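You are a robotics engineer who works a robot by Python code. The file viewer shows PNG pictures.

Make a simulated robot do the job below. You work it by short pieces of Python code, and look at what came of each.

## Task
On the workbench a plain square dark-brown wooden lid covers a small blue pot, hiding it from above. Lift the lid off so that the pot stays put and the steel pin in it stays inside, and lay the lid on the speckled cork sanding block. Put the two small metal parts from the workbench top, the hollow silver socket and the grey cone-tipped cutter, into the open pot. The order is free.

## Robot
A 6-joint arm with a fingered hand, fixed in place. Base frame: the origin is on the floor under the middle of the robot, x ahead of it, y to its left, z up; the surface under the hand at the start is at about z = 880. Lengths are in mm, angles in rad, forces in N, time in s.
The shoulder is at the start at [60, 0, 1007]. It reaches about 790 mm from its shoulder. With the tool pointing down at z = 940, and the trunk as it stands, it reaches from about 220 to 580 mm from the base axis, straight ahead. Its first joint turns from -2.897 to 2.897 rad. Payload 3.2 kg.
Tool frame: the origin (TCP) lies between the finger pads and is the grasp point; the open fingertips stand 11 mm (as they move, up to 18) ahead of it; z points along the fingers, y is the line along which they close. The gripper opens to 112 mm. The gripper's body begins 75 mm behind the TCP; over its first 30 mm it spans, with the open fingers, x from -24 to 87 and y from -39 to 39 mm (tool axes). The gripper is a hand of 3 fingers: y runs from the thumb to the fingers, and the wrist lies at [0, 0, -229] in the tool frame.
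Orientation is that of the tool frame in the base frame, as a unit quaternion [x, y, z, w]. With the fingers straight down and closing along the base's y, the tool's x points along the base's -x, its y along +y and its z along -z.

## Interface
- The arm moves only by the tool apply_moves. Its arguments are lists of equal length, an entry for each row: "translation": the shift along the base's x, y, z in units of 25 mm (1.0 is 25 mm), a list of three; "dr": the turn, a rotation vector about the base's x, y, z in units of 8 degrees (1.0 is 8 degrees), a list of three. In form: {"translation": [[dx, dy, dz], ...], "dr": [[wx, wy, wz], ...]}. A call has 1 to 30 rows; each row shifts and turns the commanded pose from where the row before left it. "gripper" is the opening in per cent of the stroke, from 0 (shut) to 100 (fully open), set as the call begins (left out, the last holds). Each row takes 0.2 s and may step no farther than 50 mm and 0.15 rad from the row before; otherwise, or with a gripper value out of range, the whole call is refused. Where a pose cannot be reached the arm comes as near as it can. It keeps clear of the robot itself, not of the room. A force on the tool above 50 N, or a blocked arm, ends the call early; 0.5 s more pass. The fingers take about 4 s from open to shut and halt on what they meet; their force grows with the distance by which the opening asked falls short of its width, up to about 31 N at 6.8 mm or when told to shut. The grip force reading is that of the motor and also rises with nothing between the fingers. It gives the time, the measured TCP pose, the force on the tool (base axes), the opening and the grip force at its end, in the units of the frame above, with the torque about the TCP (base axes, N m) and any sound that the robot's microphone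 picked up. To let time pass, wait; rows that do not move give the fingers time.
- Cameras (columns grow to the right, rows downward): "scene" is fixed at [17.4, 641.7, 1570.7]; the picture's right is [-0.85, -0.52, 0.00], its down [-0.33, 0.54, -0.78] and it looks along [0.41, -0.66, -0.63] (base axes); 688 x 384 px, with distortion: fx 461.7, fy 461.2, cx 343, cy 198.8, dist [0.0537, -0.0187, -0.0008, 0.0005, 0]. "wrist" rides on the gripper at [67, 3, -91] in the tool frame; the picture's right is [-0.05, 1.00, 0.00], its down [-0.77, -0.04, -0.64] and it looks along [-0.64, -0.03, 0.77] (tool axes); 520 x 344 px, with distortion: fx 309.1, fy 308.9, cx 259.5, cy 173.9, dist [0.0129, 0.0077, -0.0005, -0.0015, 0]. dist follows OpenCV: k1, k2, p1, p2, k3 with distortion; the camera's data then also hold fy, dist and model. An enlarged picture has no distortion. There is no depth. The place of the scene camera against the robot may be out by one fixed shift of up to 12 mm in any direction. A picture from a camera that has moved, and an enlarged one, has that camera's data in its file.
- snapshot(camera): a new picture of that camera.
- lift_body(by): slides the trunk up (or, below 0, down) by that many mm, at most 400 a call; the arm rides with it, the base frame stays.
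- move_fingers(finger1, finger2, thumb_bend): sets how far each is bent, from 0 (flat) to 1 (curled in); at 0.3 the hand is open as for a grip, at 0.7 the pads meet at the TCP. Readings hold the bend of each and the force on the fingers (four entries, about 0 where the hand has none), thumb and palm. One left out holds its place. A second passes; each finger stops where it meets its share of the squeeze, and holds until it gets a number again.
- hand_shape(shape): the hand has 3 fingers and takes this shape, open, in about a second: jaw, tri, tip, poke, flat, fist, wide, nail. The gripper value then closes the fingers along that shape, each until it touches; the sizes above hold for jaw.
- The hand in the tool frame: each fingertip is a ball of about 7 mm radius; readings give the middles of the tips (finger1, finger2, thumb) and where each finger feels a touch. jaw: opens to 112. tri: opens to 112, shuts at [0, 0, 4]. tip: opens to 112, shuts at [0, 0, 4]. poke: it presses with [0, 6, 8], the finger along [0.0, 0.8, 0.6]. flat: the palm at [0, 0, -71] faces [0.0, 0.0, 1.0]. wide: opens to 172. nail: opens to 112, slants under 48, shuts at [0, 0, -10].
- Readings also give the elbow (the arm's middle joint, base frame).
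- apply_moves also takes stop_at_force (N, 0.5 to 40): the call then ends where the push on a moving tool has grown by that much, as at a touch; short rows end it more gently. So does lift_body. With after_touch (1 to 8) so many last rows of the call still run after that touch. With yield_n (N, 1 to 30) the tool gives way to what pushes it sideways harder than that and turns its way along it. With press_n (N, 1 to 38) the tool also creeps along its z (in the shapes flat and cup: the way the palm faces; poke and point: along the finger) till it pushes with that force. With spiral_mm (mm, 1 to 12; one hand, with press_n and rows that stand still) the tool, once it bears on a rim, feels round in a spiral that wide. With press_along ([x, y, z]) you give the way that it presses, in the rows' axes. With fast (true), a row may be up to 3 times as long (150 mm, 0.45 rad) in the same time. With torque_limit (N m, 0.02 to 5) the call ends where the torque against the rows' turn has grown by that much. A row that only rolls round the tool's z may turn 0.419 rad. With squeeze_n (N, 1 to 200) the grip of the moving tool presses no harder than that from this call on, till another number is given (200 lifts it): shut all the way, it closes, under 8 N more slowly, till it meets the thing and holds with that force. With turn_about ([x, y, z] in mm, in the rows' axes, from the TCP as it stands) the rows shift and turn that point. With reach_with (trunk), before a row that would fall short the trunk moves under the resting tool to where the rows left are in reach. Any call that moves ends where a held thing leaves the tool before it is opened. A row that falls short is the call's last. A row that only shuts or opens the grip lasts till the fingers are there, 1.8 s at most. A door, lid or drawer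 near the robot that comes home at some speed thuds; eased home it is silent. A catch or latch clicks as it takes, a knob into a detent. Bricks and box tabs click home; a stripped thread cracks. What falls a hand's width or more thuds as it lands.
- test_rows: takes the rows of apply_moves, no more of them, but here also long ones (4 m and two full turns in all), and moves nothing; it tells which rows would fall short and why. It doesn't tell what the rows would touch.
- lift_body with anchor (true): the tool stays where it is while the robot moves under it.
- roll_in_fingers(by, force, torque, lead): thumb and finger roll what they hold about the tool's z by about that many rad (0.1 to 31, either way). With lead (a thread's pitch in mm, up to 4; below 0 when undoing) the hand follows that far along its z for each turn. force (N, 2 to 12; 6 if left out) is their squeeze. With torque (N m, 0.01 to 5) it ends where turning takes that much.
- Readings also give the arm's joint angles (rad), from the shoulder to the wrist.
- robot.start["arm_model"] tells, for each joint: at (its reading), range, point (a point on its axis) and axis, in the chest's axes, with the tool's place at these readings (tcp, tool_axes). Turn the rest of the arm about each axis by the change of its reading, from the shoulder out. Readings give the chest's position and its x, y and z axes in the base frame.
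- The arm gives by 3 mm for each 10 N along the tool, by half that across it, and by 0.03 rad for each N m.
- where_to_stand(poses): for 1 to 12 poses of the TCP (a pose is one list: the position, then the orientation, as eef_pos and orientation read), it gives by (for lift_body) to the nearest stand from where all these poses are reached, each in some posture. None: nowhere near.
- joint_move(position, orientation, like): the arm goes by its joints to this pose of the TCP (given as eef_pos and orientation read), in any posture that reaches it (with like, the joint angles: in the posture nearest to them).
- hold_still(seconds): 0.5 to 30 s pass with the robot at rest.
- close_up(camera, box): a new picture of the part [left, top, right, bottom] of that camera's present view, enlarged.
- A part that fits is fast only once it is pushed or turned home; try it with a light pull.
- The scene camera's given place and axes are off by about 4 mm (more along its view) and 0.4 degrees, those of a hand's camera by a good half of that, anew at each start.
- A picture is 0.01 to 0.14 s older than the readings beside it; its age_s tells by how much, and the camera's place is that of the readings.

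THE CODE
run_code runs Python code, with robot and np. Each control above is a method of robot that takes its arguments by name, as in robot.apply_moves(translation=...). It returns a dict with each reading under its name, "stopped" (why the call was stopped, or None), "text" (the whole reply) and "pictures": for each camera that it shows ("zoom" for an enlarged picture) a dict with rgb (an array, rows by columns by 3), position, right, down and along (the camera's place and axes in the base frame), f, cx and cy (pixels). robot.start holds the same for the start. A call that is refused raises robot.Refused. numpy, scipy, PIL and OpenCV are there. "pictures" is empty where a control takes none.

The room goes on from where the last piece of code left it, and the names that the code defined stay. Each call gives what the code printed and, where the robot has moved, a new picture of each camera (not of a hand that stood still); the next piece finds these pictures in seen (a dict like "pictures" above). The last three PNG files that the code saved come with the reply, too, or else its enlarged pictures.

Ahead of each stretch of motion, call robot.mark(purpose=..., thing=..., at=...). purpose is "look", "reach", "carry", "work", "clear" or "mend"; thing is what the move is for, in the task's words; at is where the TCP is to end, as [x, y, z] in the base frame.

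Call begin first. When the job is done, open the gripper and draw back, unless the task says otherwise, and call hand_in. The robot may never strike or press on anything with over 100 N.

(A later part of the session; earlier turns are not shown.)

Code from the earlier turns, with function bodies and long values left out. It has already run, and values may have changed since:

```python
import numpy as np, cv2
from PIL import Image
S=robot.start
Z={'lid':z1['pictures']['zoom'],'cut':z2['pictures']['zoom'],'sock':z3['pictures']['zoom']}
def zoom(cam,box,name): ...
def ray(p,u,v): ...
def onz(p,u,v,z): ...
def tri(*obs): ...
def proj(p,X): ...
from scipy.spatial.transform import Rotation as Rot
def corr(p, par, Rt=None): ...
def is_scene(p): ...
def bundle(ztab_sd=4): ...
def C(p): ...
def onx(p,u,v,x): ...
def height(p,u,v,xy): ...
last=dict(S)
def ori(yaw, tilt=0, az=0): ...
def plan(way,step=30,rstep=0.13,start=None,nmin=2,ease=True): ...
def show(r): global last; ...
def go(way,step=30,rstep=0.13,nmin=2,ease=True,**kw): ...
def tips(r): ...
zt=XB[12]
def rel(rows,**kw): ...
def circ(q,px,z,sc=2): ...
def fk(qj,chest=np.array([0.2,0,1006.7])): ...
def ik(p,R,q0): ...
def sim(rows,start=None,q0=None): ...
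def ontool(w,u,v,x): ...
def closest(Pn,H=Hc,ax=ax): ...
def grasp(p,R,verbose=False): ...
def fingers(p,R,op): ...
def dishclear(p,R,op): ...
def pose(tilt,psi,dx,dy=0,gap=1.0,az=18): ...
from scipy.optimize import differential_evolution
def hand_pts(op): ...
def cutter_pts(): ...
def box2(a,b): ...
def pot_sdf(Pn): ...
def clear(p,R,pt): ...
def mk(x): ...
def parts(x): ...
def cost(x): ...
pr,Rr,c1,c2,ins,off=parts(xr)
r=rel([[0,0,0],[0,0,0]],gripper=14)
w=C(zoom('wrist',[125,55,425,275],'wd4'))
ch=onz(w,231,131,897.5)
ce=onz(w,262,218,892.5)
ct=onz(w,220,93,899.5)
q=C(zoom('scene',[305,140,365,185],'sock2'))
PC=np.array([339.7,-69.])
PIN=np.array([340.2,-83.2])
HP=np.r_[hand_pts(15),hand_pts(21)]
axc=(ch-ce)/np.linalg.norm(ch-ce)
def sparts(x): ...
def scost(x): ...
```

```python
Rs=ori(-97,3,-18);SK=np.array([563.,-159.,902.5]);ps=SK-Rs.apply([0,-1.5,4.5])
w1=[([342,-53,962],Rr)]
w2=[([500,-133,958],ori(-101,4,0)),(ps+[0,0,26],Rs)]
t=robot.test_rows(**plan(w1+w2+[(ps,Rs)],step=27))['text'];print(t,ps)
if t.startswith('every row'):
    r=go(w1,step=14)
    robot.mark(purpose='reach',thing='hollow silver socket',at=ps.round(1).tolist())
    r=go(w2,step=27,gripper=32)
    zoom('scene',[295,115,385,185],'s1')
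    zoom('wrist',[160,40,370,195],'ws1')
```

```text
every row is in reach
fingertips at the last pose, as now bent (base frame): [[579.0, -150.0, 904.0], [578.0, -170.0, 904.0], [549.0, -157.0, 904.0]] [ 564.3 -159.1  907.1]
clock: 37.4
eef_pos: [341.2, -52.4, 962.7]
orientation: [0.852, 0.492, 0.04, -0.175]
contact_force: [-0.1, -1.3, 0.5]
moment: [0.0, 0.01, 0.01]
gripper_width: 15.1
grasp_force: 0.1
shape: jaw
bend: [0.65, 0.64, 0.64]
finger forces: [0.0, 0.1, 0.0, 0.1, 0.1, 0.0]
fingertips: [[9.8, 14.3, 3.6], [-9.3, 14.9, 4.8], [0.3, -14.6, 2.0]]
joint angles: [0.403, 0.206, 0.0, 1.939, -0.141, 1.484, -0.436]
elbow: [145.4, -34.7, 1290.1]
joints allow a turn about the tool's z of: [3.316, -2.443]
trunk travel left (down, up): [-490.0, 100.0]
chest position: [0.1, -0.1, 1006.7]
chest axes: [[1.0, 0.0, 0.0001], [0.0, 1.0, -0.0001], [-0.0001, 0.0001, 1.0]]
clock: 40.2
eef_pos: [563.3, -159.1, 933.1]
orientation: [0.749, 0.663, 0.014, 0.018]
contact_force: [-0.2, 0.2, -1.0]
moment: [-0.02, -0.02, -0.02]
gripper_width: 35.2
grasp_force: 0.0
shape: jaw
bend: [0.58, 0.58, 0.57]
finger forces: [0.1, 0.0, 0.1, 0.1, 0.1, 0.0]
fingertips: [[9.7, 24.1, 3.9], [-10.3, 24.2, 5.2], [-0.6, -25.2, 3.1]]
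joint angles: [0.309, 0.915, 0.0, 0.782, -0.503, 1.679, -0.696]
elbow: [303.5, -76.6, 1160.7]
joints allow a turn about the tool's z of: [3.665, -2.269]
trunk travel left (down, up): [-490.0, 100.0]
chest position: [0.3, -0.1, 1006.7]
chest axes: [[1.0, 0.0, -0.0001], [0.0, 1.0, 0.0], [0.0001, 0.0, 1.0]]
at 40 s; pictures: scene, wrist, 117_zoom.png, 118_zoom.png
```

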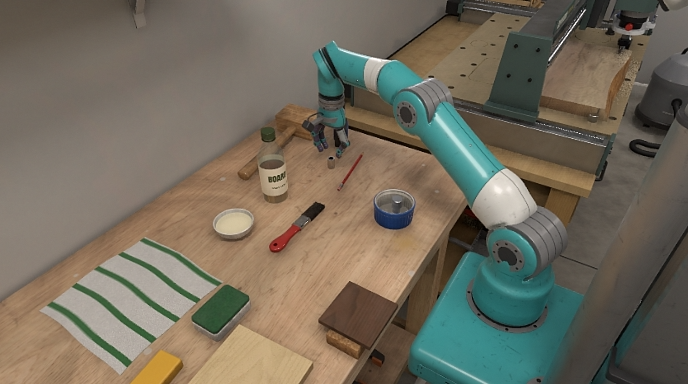

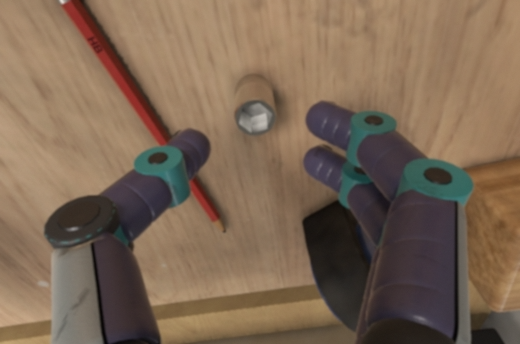

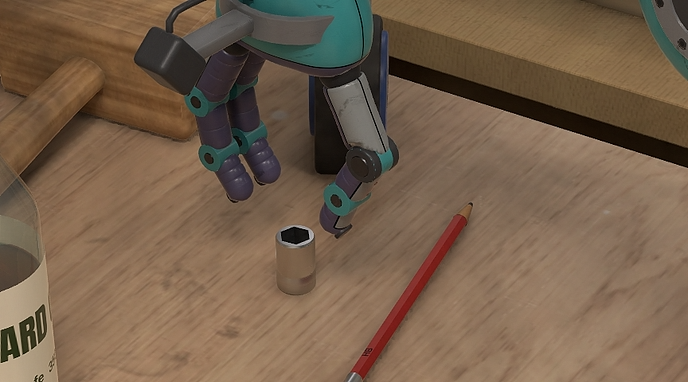

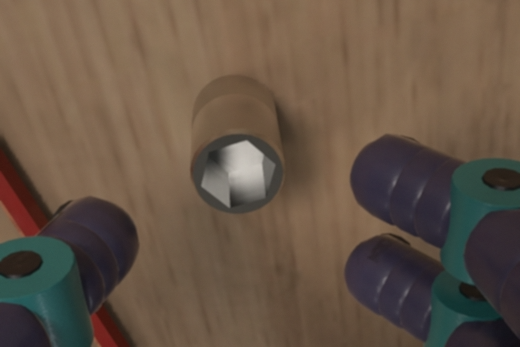

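```python
w=C(Z['ws1']);Rn=Rot.from_quat(last['orientation']);pn=Z['ws1']['position']-Rn.apply([67,3,-91])
top=onz(w,238,174,907.9);print(pn,top,tri((w,238,174),(C(Z['s1']),295,235)))
tgt=np.array([top[0],top[1],902.8])-Rn.apply([0,-1.7,4.5]);d=tgt-pn;print(d)
if np.abs(d[:2]).max()<5:
    dx,dy,dz=d
    r=rel([[dx*.35,dy*.35,dz*.15],[dx*.45,dy*.45,dz*.28],[dx*.2,dy*.2,dz*.28],[0,0,dz*.19],[0,0,dz*.1],[0,0,0]])
    zoom('scene',[300,125,370,180],'s2')
    zoom('wrist',[170,65,360,200],'ws2')
```

```text
[ 563.8 -160.   932.8] [ 563.1 -159.6  907.9] (array([ 563.2, -159.5,  908. ]), [0.1, 0.1])
[  0.9   0.3 -25.4]
clock: 41.5
eef_pos: [565.8, -159.1, 906.6]
orientation: [0.748, 0.663, 0.015, 0.019]
contact_force: [0.4, 0.3, 1.2]
moment: [0.01, -0.01, -0.01]
gripper_width: 35.2
grasp_force: 0.0
shape: jaw
bend: [0.58, 0.58, 0.57]
finger forces: [0.0, 0.0, 0.0, 0.0, 0.0, 0.0]
fingertips: [[9.7, 24.1, 3.9], [-10.3, 24.2, 5.2], [-0.6, -25.2, 3.1]]
joint angles: [0.305, 0.929, 0.0, 0.853, -0.456, 1.566, -0.646]
elbow: [307.0, -76.9, 1157.5]
joints allow a turn about the tool's z of: [3.665, -2.269]
trunk travel left (down, up): [-490.0, 100.0]
chest position: [0.2, -0.1, 1006.7]
chest axes: [[1.0, 0.0, 0.0], [0.0, 1.0, 0.0], [0.0, 0.0, 1.0]]
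at 42 s; pictures: scene, wrist, 121_zoom.png, 122_zoom.png
```

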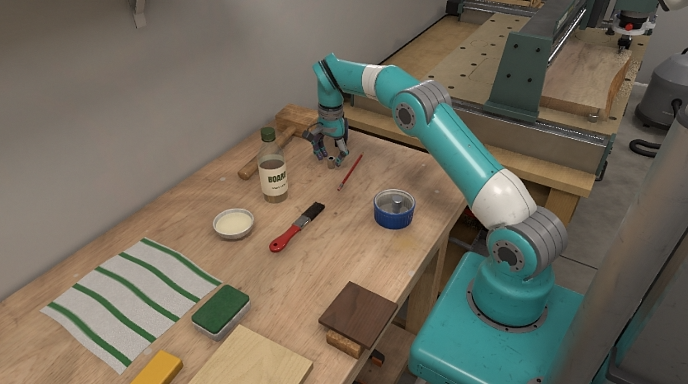

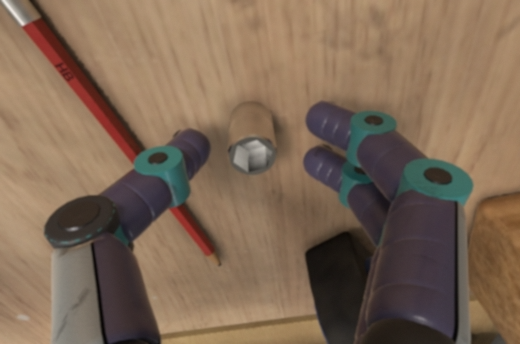

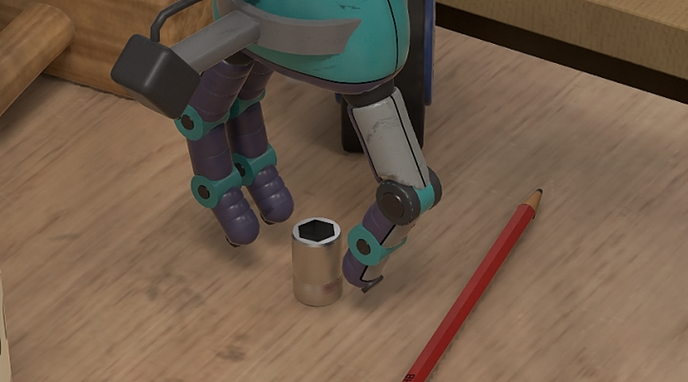

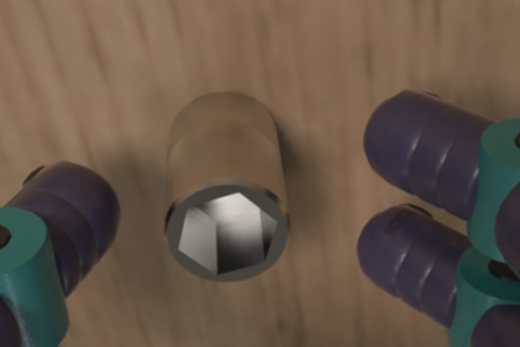

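```python
r=rel([[-0.8,0,0.4]]+[[0,0,0]]*6,gripper=0,squeeze_n=6)
zoom('scene',[300,125,370,180],'s3')
zoom('wrist',[170,65,360,200],'ws3')
```

```text
clock: 44.5
eef_pos: [563.9, -159.3, 908.3]
orientation: [0.748, 0.663, 0.015, 0.019]
contact_force: [-0.5, -0.7, -0.5]
mean force: [-0.16, 0.12, 0.05]
moment: [-0.01, -0.02, 0.01]
gripper_width: 9.4
grasp_force: 4.3
shape: jaw
bend: [0.69, 0.66, 0.66]
finger forces: [1.5, 2.8, 0.0, 0.0, 4.0, 0.0]
fingertips: [[10.8, 7.9, 3.5], [-10.0, 12.6, 4.9], [0.2, -13.7, 4.1]]
touch: [[6.5, 3.6, 3.3], [-7.4, 8.1, 3.3], [-1.1, -8.7, 4.0]]
joint angles: [0.307, 0.922, 0.0, 0.864, -0.454, 1.56, -0.646]
elbow: [306.3, -76.7, 1159.9]
joints allow a turn about the tool's z of: [3.665, -2.269]
trunk travel left (down, up): [-490.0, 100.0]
chest position: [0.2, -0.1, 1006.7]
chest axes: [[1.0, 0.0, 0.0], [0.0, 1.0, 0.0], [0.0, 0.0, 1.0]]
at 45 s; pictures: scene, wrist, 125_zoom.png, 126_zoom.png
```

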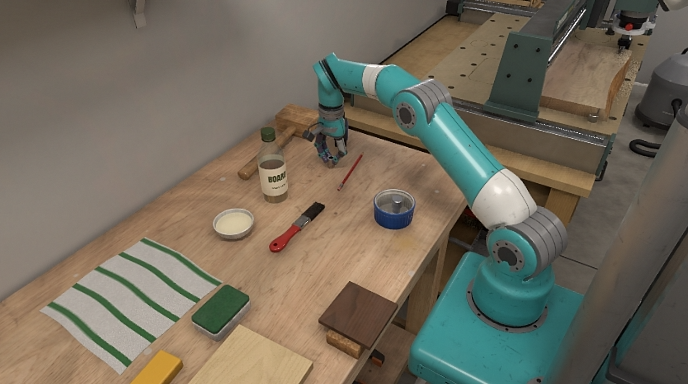

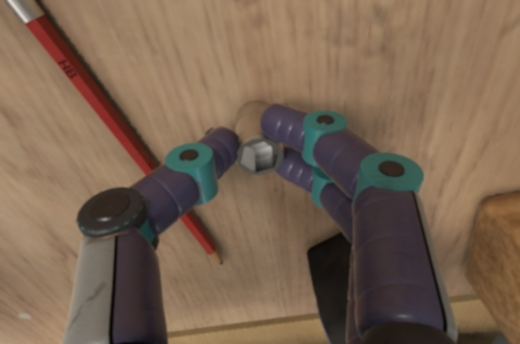

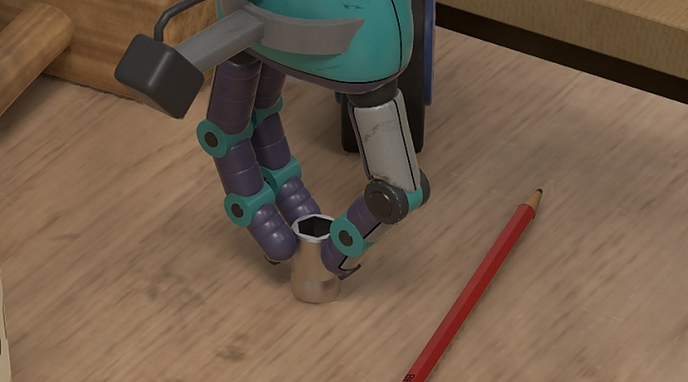

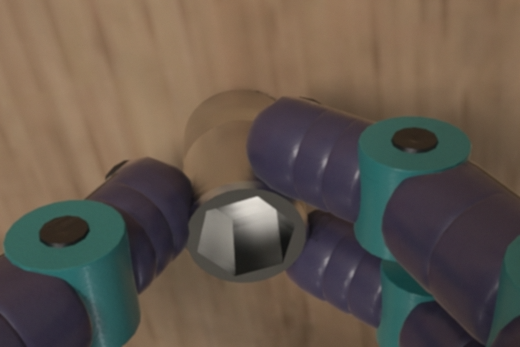

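```python
w=C(Z['ws3']);Rn=Rot.from_quat(last['orientation']);pn=Z['ws3']['position']-Rn.apply([67,3,-91])
top,res=tri((w,246,236),(C(Z['s3']),315,226));St=Rn.inv().apply(top-pn);Sb=Rn.inv().apply(onz(C(Z['s3']),315,290,zt)-pn);print(top,res,St,Sb)
HP=np.r_[hand_pts(10),hand_pts(19)]
def sparts(x):
    p,R=mk(x);c1=clear(p,R,HP);g=p+R.apply((St+Sb)/2)
    ins=37.3-9.3-np.linalg.norm(g[:2]-PC);off=np.linalg.norm(g[:2]-PIN)-21.7
    oc=closest(np.array([[g[0],g[1],896.]]),ch,axc)[0][0]-9.3
    return p,R,c1,g,ins,off,oc
def scost(x):
    p,R,c1,g,ins,off,oc=sparts(x)
    return g[2]+5*(max(0,2-c1.min())+max(0,3-ins)+max(0,5-off)+max(0,3-oc))
for yaw in (-100,-90,-80,-70):
    s=differential_evolution(scost,[(330,372),(-95,-35),(910,945),(yaw-.1,yaw+.1),(2.7,2.9),(-.5,-.3)],seed=2,maxiter=60,popsize=8,tol=1e-7,polish=False)
    print(s.x,sparts(s.x)[2:])
    if yaw==-90: xs=s.x
pr,Rr=mk(xs)
p0=np.array(last['eef_pos'])
way=[(p0+[-3,1,20],None),([470,-114,972],ori(-94,3,-14)),([pr[0],pr[1],966],Rr)]
t=robot.test_rows(**plan(way+[(pr,Rr)],step=22))['text'];print(t)
if t.startswith('every row'):
    robot.mark(purpose='carry',thing='hollow silver socket',at=pr.round(1).tolist())
    r=go(way,step=22)
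    zoom('scene',[355,165,435,232],'e1')
    zoom('wrist',[125,10,395,200],'we1')
```

```text
[ 564.3 -160.6  908.8] [0.4, 0.4] [-1.7 -0.4 -0.4] [-0.4 -1.7 27.8]
[342.7 -54.7 934.2 -99.9   2.9  -0.5] (array([ 2. ,  2. , 31.6]), array([342.2, -55.7, 920.5]), np.float64(14.458667767087535), np.float64(5.883760411012741), np.float64(3.0071003030703327))
[342.3 -55.5 935.3 -90.1   2.9  -0.3] (array([ 2. ,  3.9, 32.7]), array([342. , -56.6, 921.6]), np.float64(15.355717887540358), np.float64(4.999244078502947), np.float64(2.999813246788749))
[342.1 -55.3 936.7 -80.1   2.9  -0.3] (array([ 1.8,  6.9, 34.3]), array([342. , -56.6, 923. ]), np.float64(15.35779226852085), np.float64(4.997144590509638), np.float64(3.0002800124138904))
[341.9 -55.2 940.  -70.1   2.9  -0.3] (array([ 2. ,  8.9, 37.6]), array([342. , -56.6, 926.4]), np.float64(15.353371945374178), np.float64(5.0006063287521805), np.float64(3.008173811524708))
every row is in reach
fingertips at the last pose, as now bent (base frame): [[352.0, -45.0, 932.0], [356.0, -65.0, 931.0], [330.0, -55.0, 931.0]]
clock: 48.0
eef_pos: [344.7, -54.6, 964.7]
orientation: [0.709, 0.704, 0.014, 0.02]
contact_force: [0.3, 1.0, -0.2]
moment: [0.01, -0.02, 0.0]
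gripper_width: 9.7
grasp_force: 4.1
shape: jaw
bend: [0.69, 0.66, 0.66]
finger forces: [1.4, 3.1, 0.0, 0.0, 4.1, 0.1]
fingertips: [[10.8, 7.9, 3.5], [-10.3, 12.0, 4.4], [0.2, -13.7, 4.1]]
touch: [[6.0, 3.7, 4.2], [-7.5, 7.1, 3.6], [-1.8, -8.1, 4.2]]
joint angles: [0.195, 0.01, 0.0, 2.114, -0.307, 1.133, -0.497]
elbow: [96.5, -3.8, 1301.7]
joints allow a turn about the tool's z of: [3.491, -2.443]
trunk travel left (down, up): [-490.0, 100.0]
chest position: [0.3, -0.1, 1006.7]
chest axes: [[1.0, 0.0, -0.0001], [0.0, 1.0, 0.0], [0.0001, 0.0, 1.0]]
at 48 s; pictures: scene, wrist, 130_zoom.png, 131_zoom.png
```

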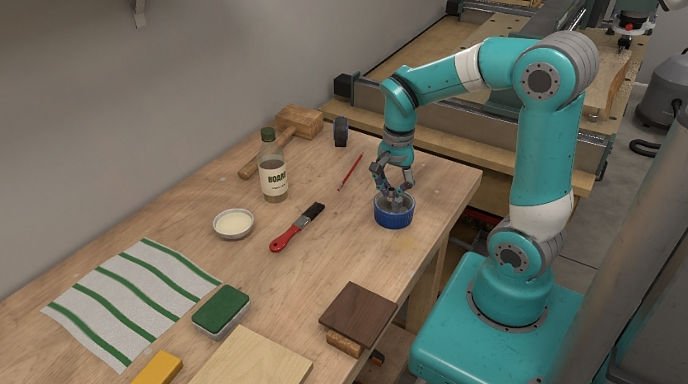

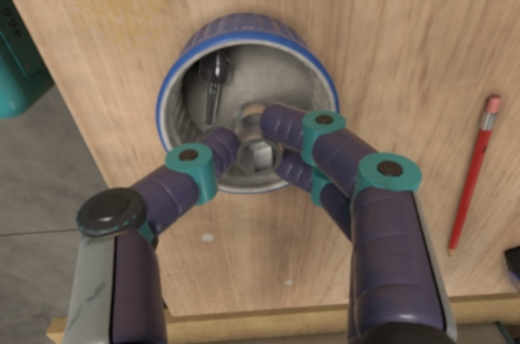

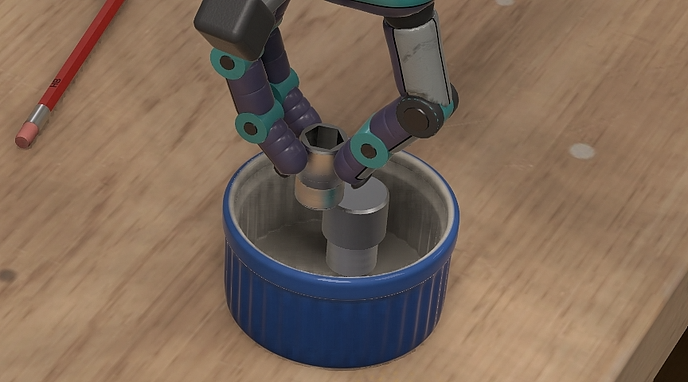

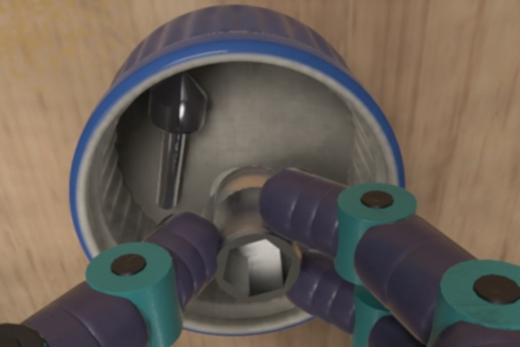

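```python
w=C(Z['we1']);Rn=Rot.from_quat(last['orientation']);pn=Z['we1']['position']-Rn.apply([67,3,-91]);print(pn,last['eef_pos'],fk(last['joint angles'])[0])
rim=circ(w,[(69,195),(95,107),(160,55),(240,39),(320,60),(380,113),(405,185),(230,338),(300,322),(85,258)],926.5,1);print('rim',rim)
print('cutter',onz(w,178,104,897.5),onz(w,168,203,892.5))
b,res=tri((w,250,203),(C(Z['e1']),319,193));print('socket foot',b,res,Rn.inv().apply(b-pn))
d=np.r_[pr[:2]-PC+rim[0],pr[2]]-pn;print(d)
```

```text
[343.1 -55.6 965.4] [344.7, -54.6, 964.7] [343.5 -55.8 965.4]
rim (array([338.3, -68.9]), np.float64(44.6), np.float64(1.0))
cutter [323.5 -48.4 897.5] [314.9 -83.  892.5]
socket foot [342.3 -55.7 942.3] [0.6, 0.6] [ 0.1 -1.9 23.1]
[ -2.2   0.3 -30.2]
at 48 s; pictures: none, as the robot has not moved
```

```python
r=rel([[-0.5,0.1,-4],[-0.6,0.2,-8],[0,0,-8],[0,0,-5],[0,0,-3],[0,0,-2],[0,0,0]],stop_at_force=2.5)
print(fk(r['joint angles'])[0])
zoom('scene',[362,175,428,232],'e2')
zoom('wrist',[110,35,410,235],'we2')
```

```text
clock: 49.8
eef_pos: [343.5, -55.1, 936.8]
orientation: [0.709, 0.705, 0.015, 0.02]
contact_force: [-0.3, 0.3, -0.7]
moment: [-0.03, 0.05, 0.0]
gripper_width: 9.7
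grasp_force: 4.0
shape: jaw
bend: [0.69, 0.66, 0.66]
finger forces: [1.5, 3.2, 0.1, 0.1, 4.3, 0.1]
fingertips: [[10.8, 7.9, 3.5], [-10.3, 12.0, 4.4], [0.2, -13.7, 4.1]]
touch: [[6.5, 4.1, 4.4], [-7.3, 7.6, 4.5], [-2.0, -7.9, 3.6]]
joint angles: [0.192, 0.058, 0.0, 2.182, -0.264, 0.997, -0.452]
elbow: [110.6, -12.3, 1300.8]
joints allow a turn about the tool's z of: [3.316, -2.443]
trunk travel left (down, up): [-490.0, 100.0]
chest position: [0.2, -0.1, 1006.7]
chest axes: [[1.0, 0.0, 0.0], [0.0, 1.0, -0.0001], [0.0, 0.0001, 1.0]]
[343.  -54.7 936.2]
at 50 s; pictures: scene, wrist, 134_zoom.png, 135_zoom.png
```

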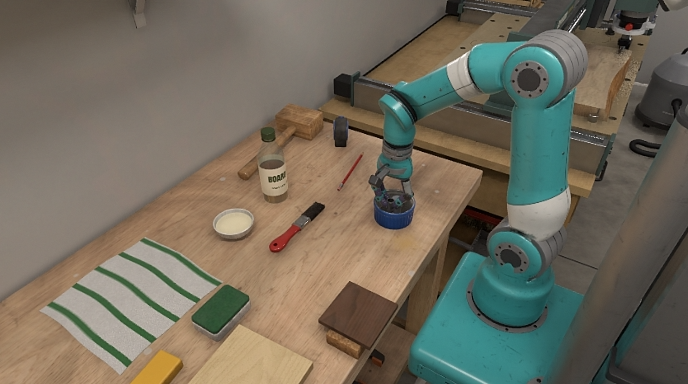

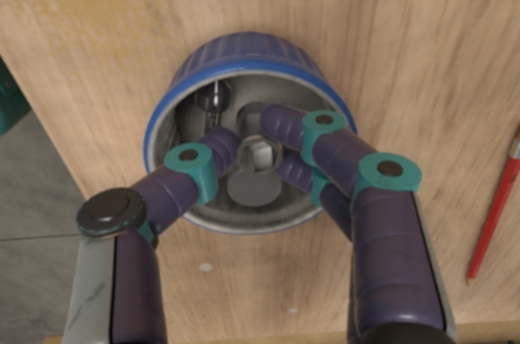

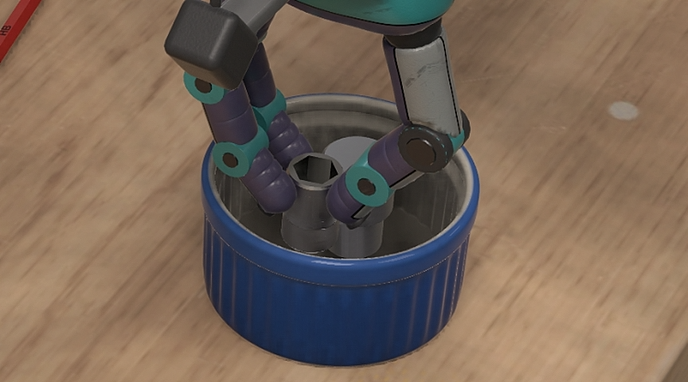

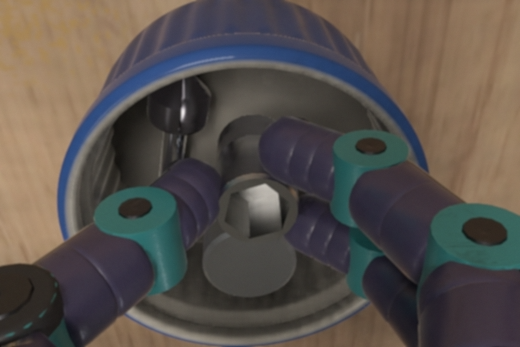

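```python
robot.mark(purpose='clear',thing='hollow silver socket',at=[343,-115,1050])
r=rel([[0,0,0],[0,0,0]],gripper=18)
zoom('scene',[362,175,428,232],'e3')
zoom('wrist',[110,35,410,235],'we3')
```

```text
clock: 51.0
eef_pos: [343.5, -55.1, 937.1]
orientation: [0.709, 0.705, 0.015, 0.02]
contact_force: [0.5, 0.0, -0.4]
mean force: [-0.04, 0.22, -0.3]
moment: [-0.01, -0.01, -0.01]
gripper_width: 20.1
grasp_force: 0.1
shape: jaw
bend: [0.64, 0.63, 0.63]
finger forces: [0.0, 0.0, 0.0, 0.0, 0.1, 0.0]
fingertips: [[9.7, 15.9, 3.5], [-10.2, 17.2, 4.1], [-0.8, -17.4, 3.5]]
joint angles: [0.192, 0.058, 0.0, 2.182, -0.264, 0.997, -0.452]
elbow: [110.6, -12.3, 1300.8]
joints allow a turn about the tool's z of: [3.316, -2.443]
trunk travel left (down, up): [-490.0, 100.0]
chest position: [0.2, -0.1, 1006.7]
chest axes: [[1.0, 0.0, 0.0], [0.0, 1.0, -0.0001], [0.0, 0.0001, 1.0]]
at 51 s; pictures: scene, wrist, 138_zoom.png, 139_zoom.png
```

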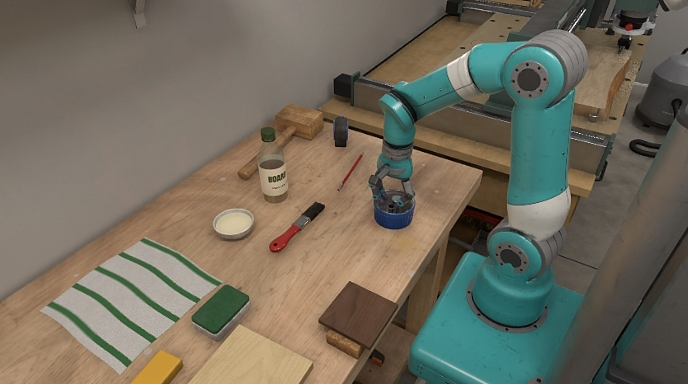

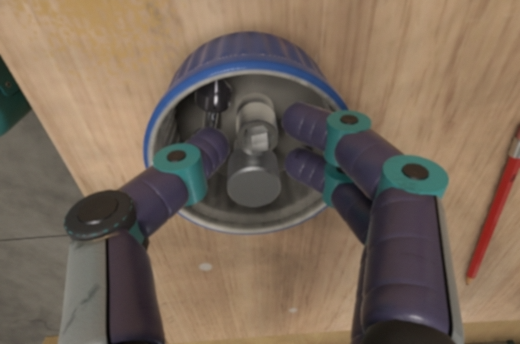

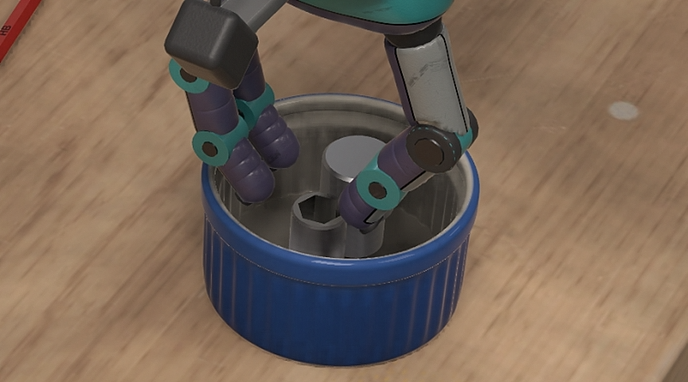

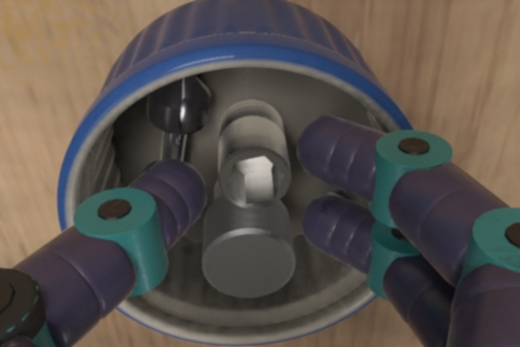

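```python
r=rel([[0,0,6],[0,0,12],[0,0,12]])
r=go([([343,-115,1050],None)],step=10,gripper=100)
zoom('scene',[368,184,422,232],'f1')
zoom('scene',[310,280,410,365],'f2')
a=S['pictures']['scene']['rgb'];b=robot.snapshot(camera='scene')['pictures']['scene']['rgb']
Image.fromarray(np.vstack([np.hstack([a,b]),np.hstack([np.clip(np.abs(a.astype(int)-b)*3,0,255).astype('uint8'),np.zeros_like(a)])])).save('cmp.png')
Image.fromarray(Z['f1']['rgb']).save('f1.png');Image.fromarray(Z['f2']['rgb']).save('f2.png')
```

```text
clock: 51.9
eef_pos: [341.1, -54.7, 966.8]
orientation: [0.709, 0.704, 0.015, 0.02]
contact_force: [0.2, -0.4, 0.3]
moment: [-0.04, -0.02, -0.01]
gripper_width: 20.1
grasp_force: 0.0
shape: jaw
bend: [0.63, 0.63, 0.63]
finger forces: [0.0, 0.0, 0.0, 0.0, 0.1, 0.0]
fingertips: [[9.7, 15.9, 3.5], [-10.2, 17.2, 4.1], [-0.8, -17.4, 3.5]]
joint angles: [0.194, 0.005, 0.0, 2.119, -0.307, 1.134, -0.497]
elbow: [94.0, -4.2, 1298.8]
joints allow a turn about the tool's z of: [3.491, -2.443]
trunk travel left (down, up): [-490.0, 100.0]
chest position: [0.2, -0.1, 1006.7]
chest axes: [[1.0, 0.0, 0.0], [0.0, 1.0, -0.0001], [0.0, 0.0001, 1.0]]
clock: 55.0
eef_pos: [345.9, -115.8, 1049.6]
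orientation: [0.709, 0.705, 0.015, 0.019]
contact_force: [0.1, -0.4, -0.2]
moment: [0.0, 0.03, -0.01]
gripper_width: 111.7
grasp_force: 0.0
shape: jaw
bend: [0.3, 0.3, 0.3]
finger forces: [0.0, 0.0, 0.0, 0.0, 0.1, 0.0]
fingertips: [[10.3, 63.0, 4.5], [-9.8, 61.8, 4.3], [-0.3, -64.3, 3.4]]
joint angles: [0.394, 0.0, 0.0, 1.794, -0.442, 1.548, -0.846]
elbow: [87.4, -12.4, 1301.2]
joints allow a turn about the tool's z of: [3.84, -2.094]
trunk travel left (down, up): [-490.0, 100.0]
chest position: [0.2, -0.0, 1006.7]
chest axes: [[1.0, 0.0, 0.0], [0.0, 1.0, -0.0001], [0.0, 0.0001, 1.0]]
at 55 s; pictures: scene, wrist, cmp.png, f1.png, f2.png
```

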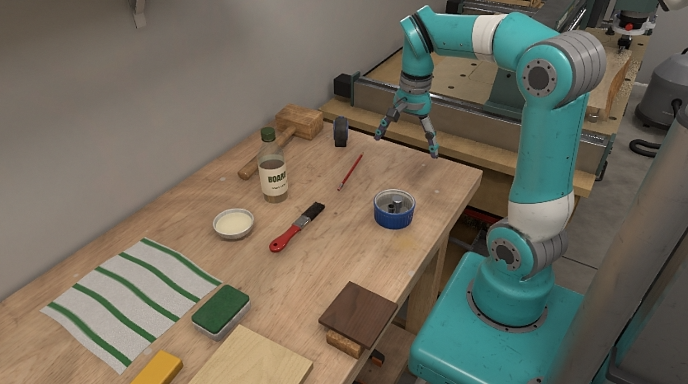

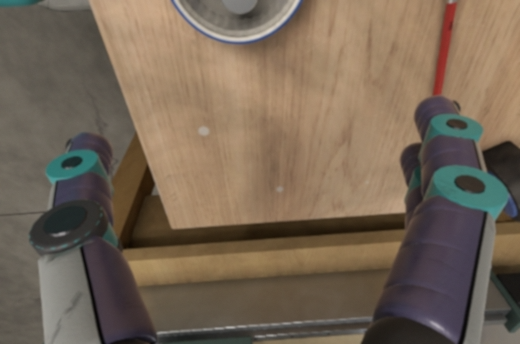

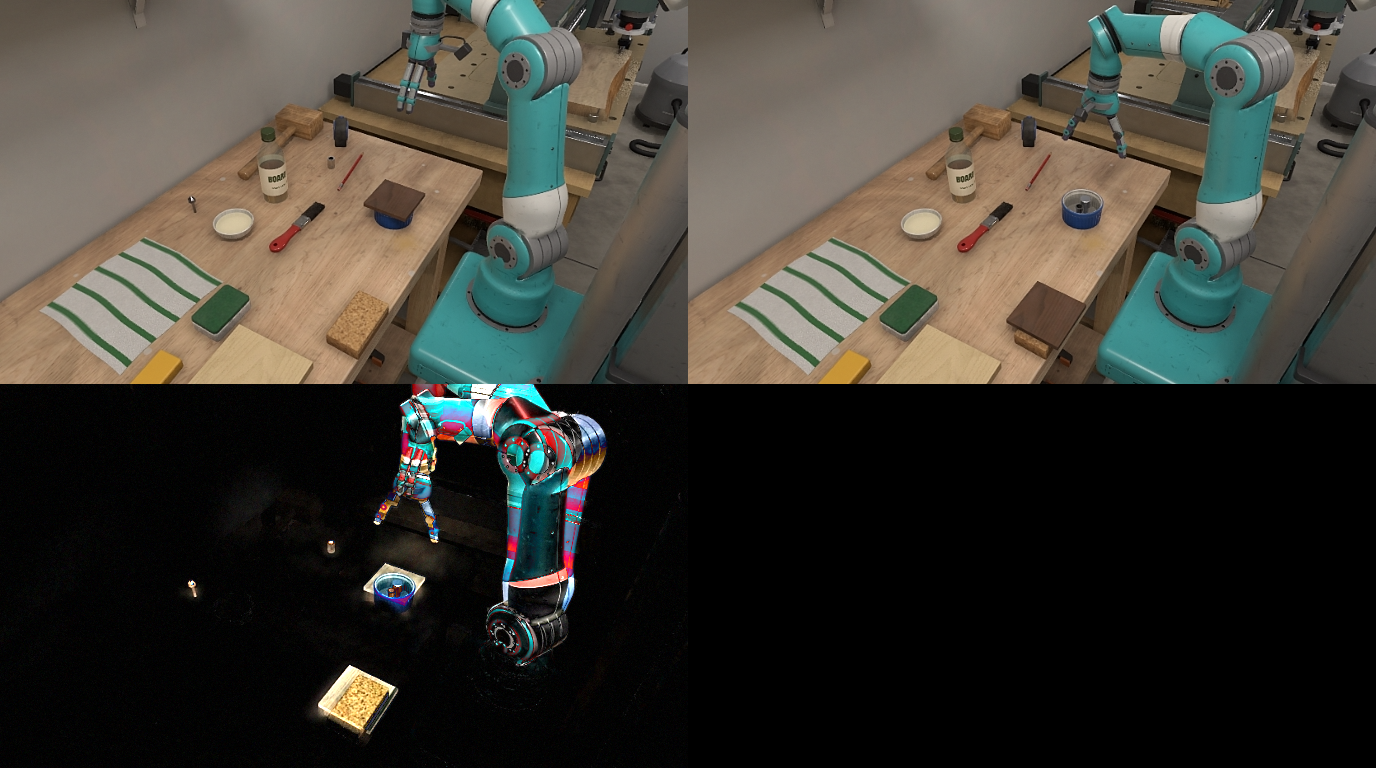

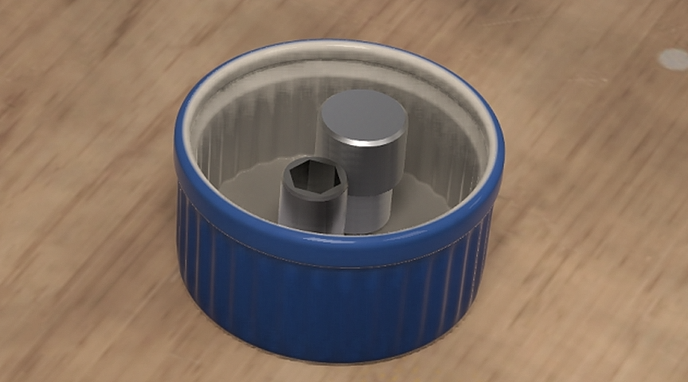

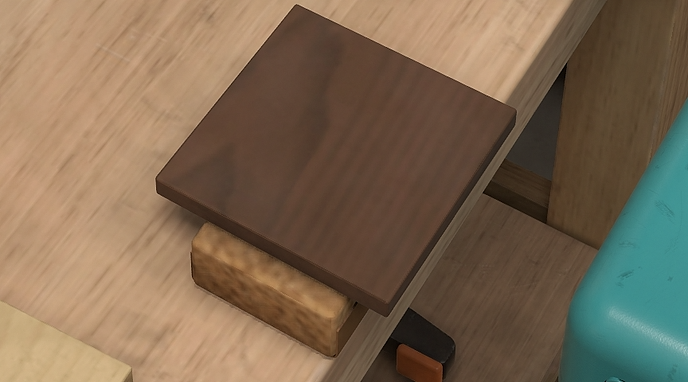

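Request:
hand_in()

```text
Handed in.
```

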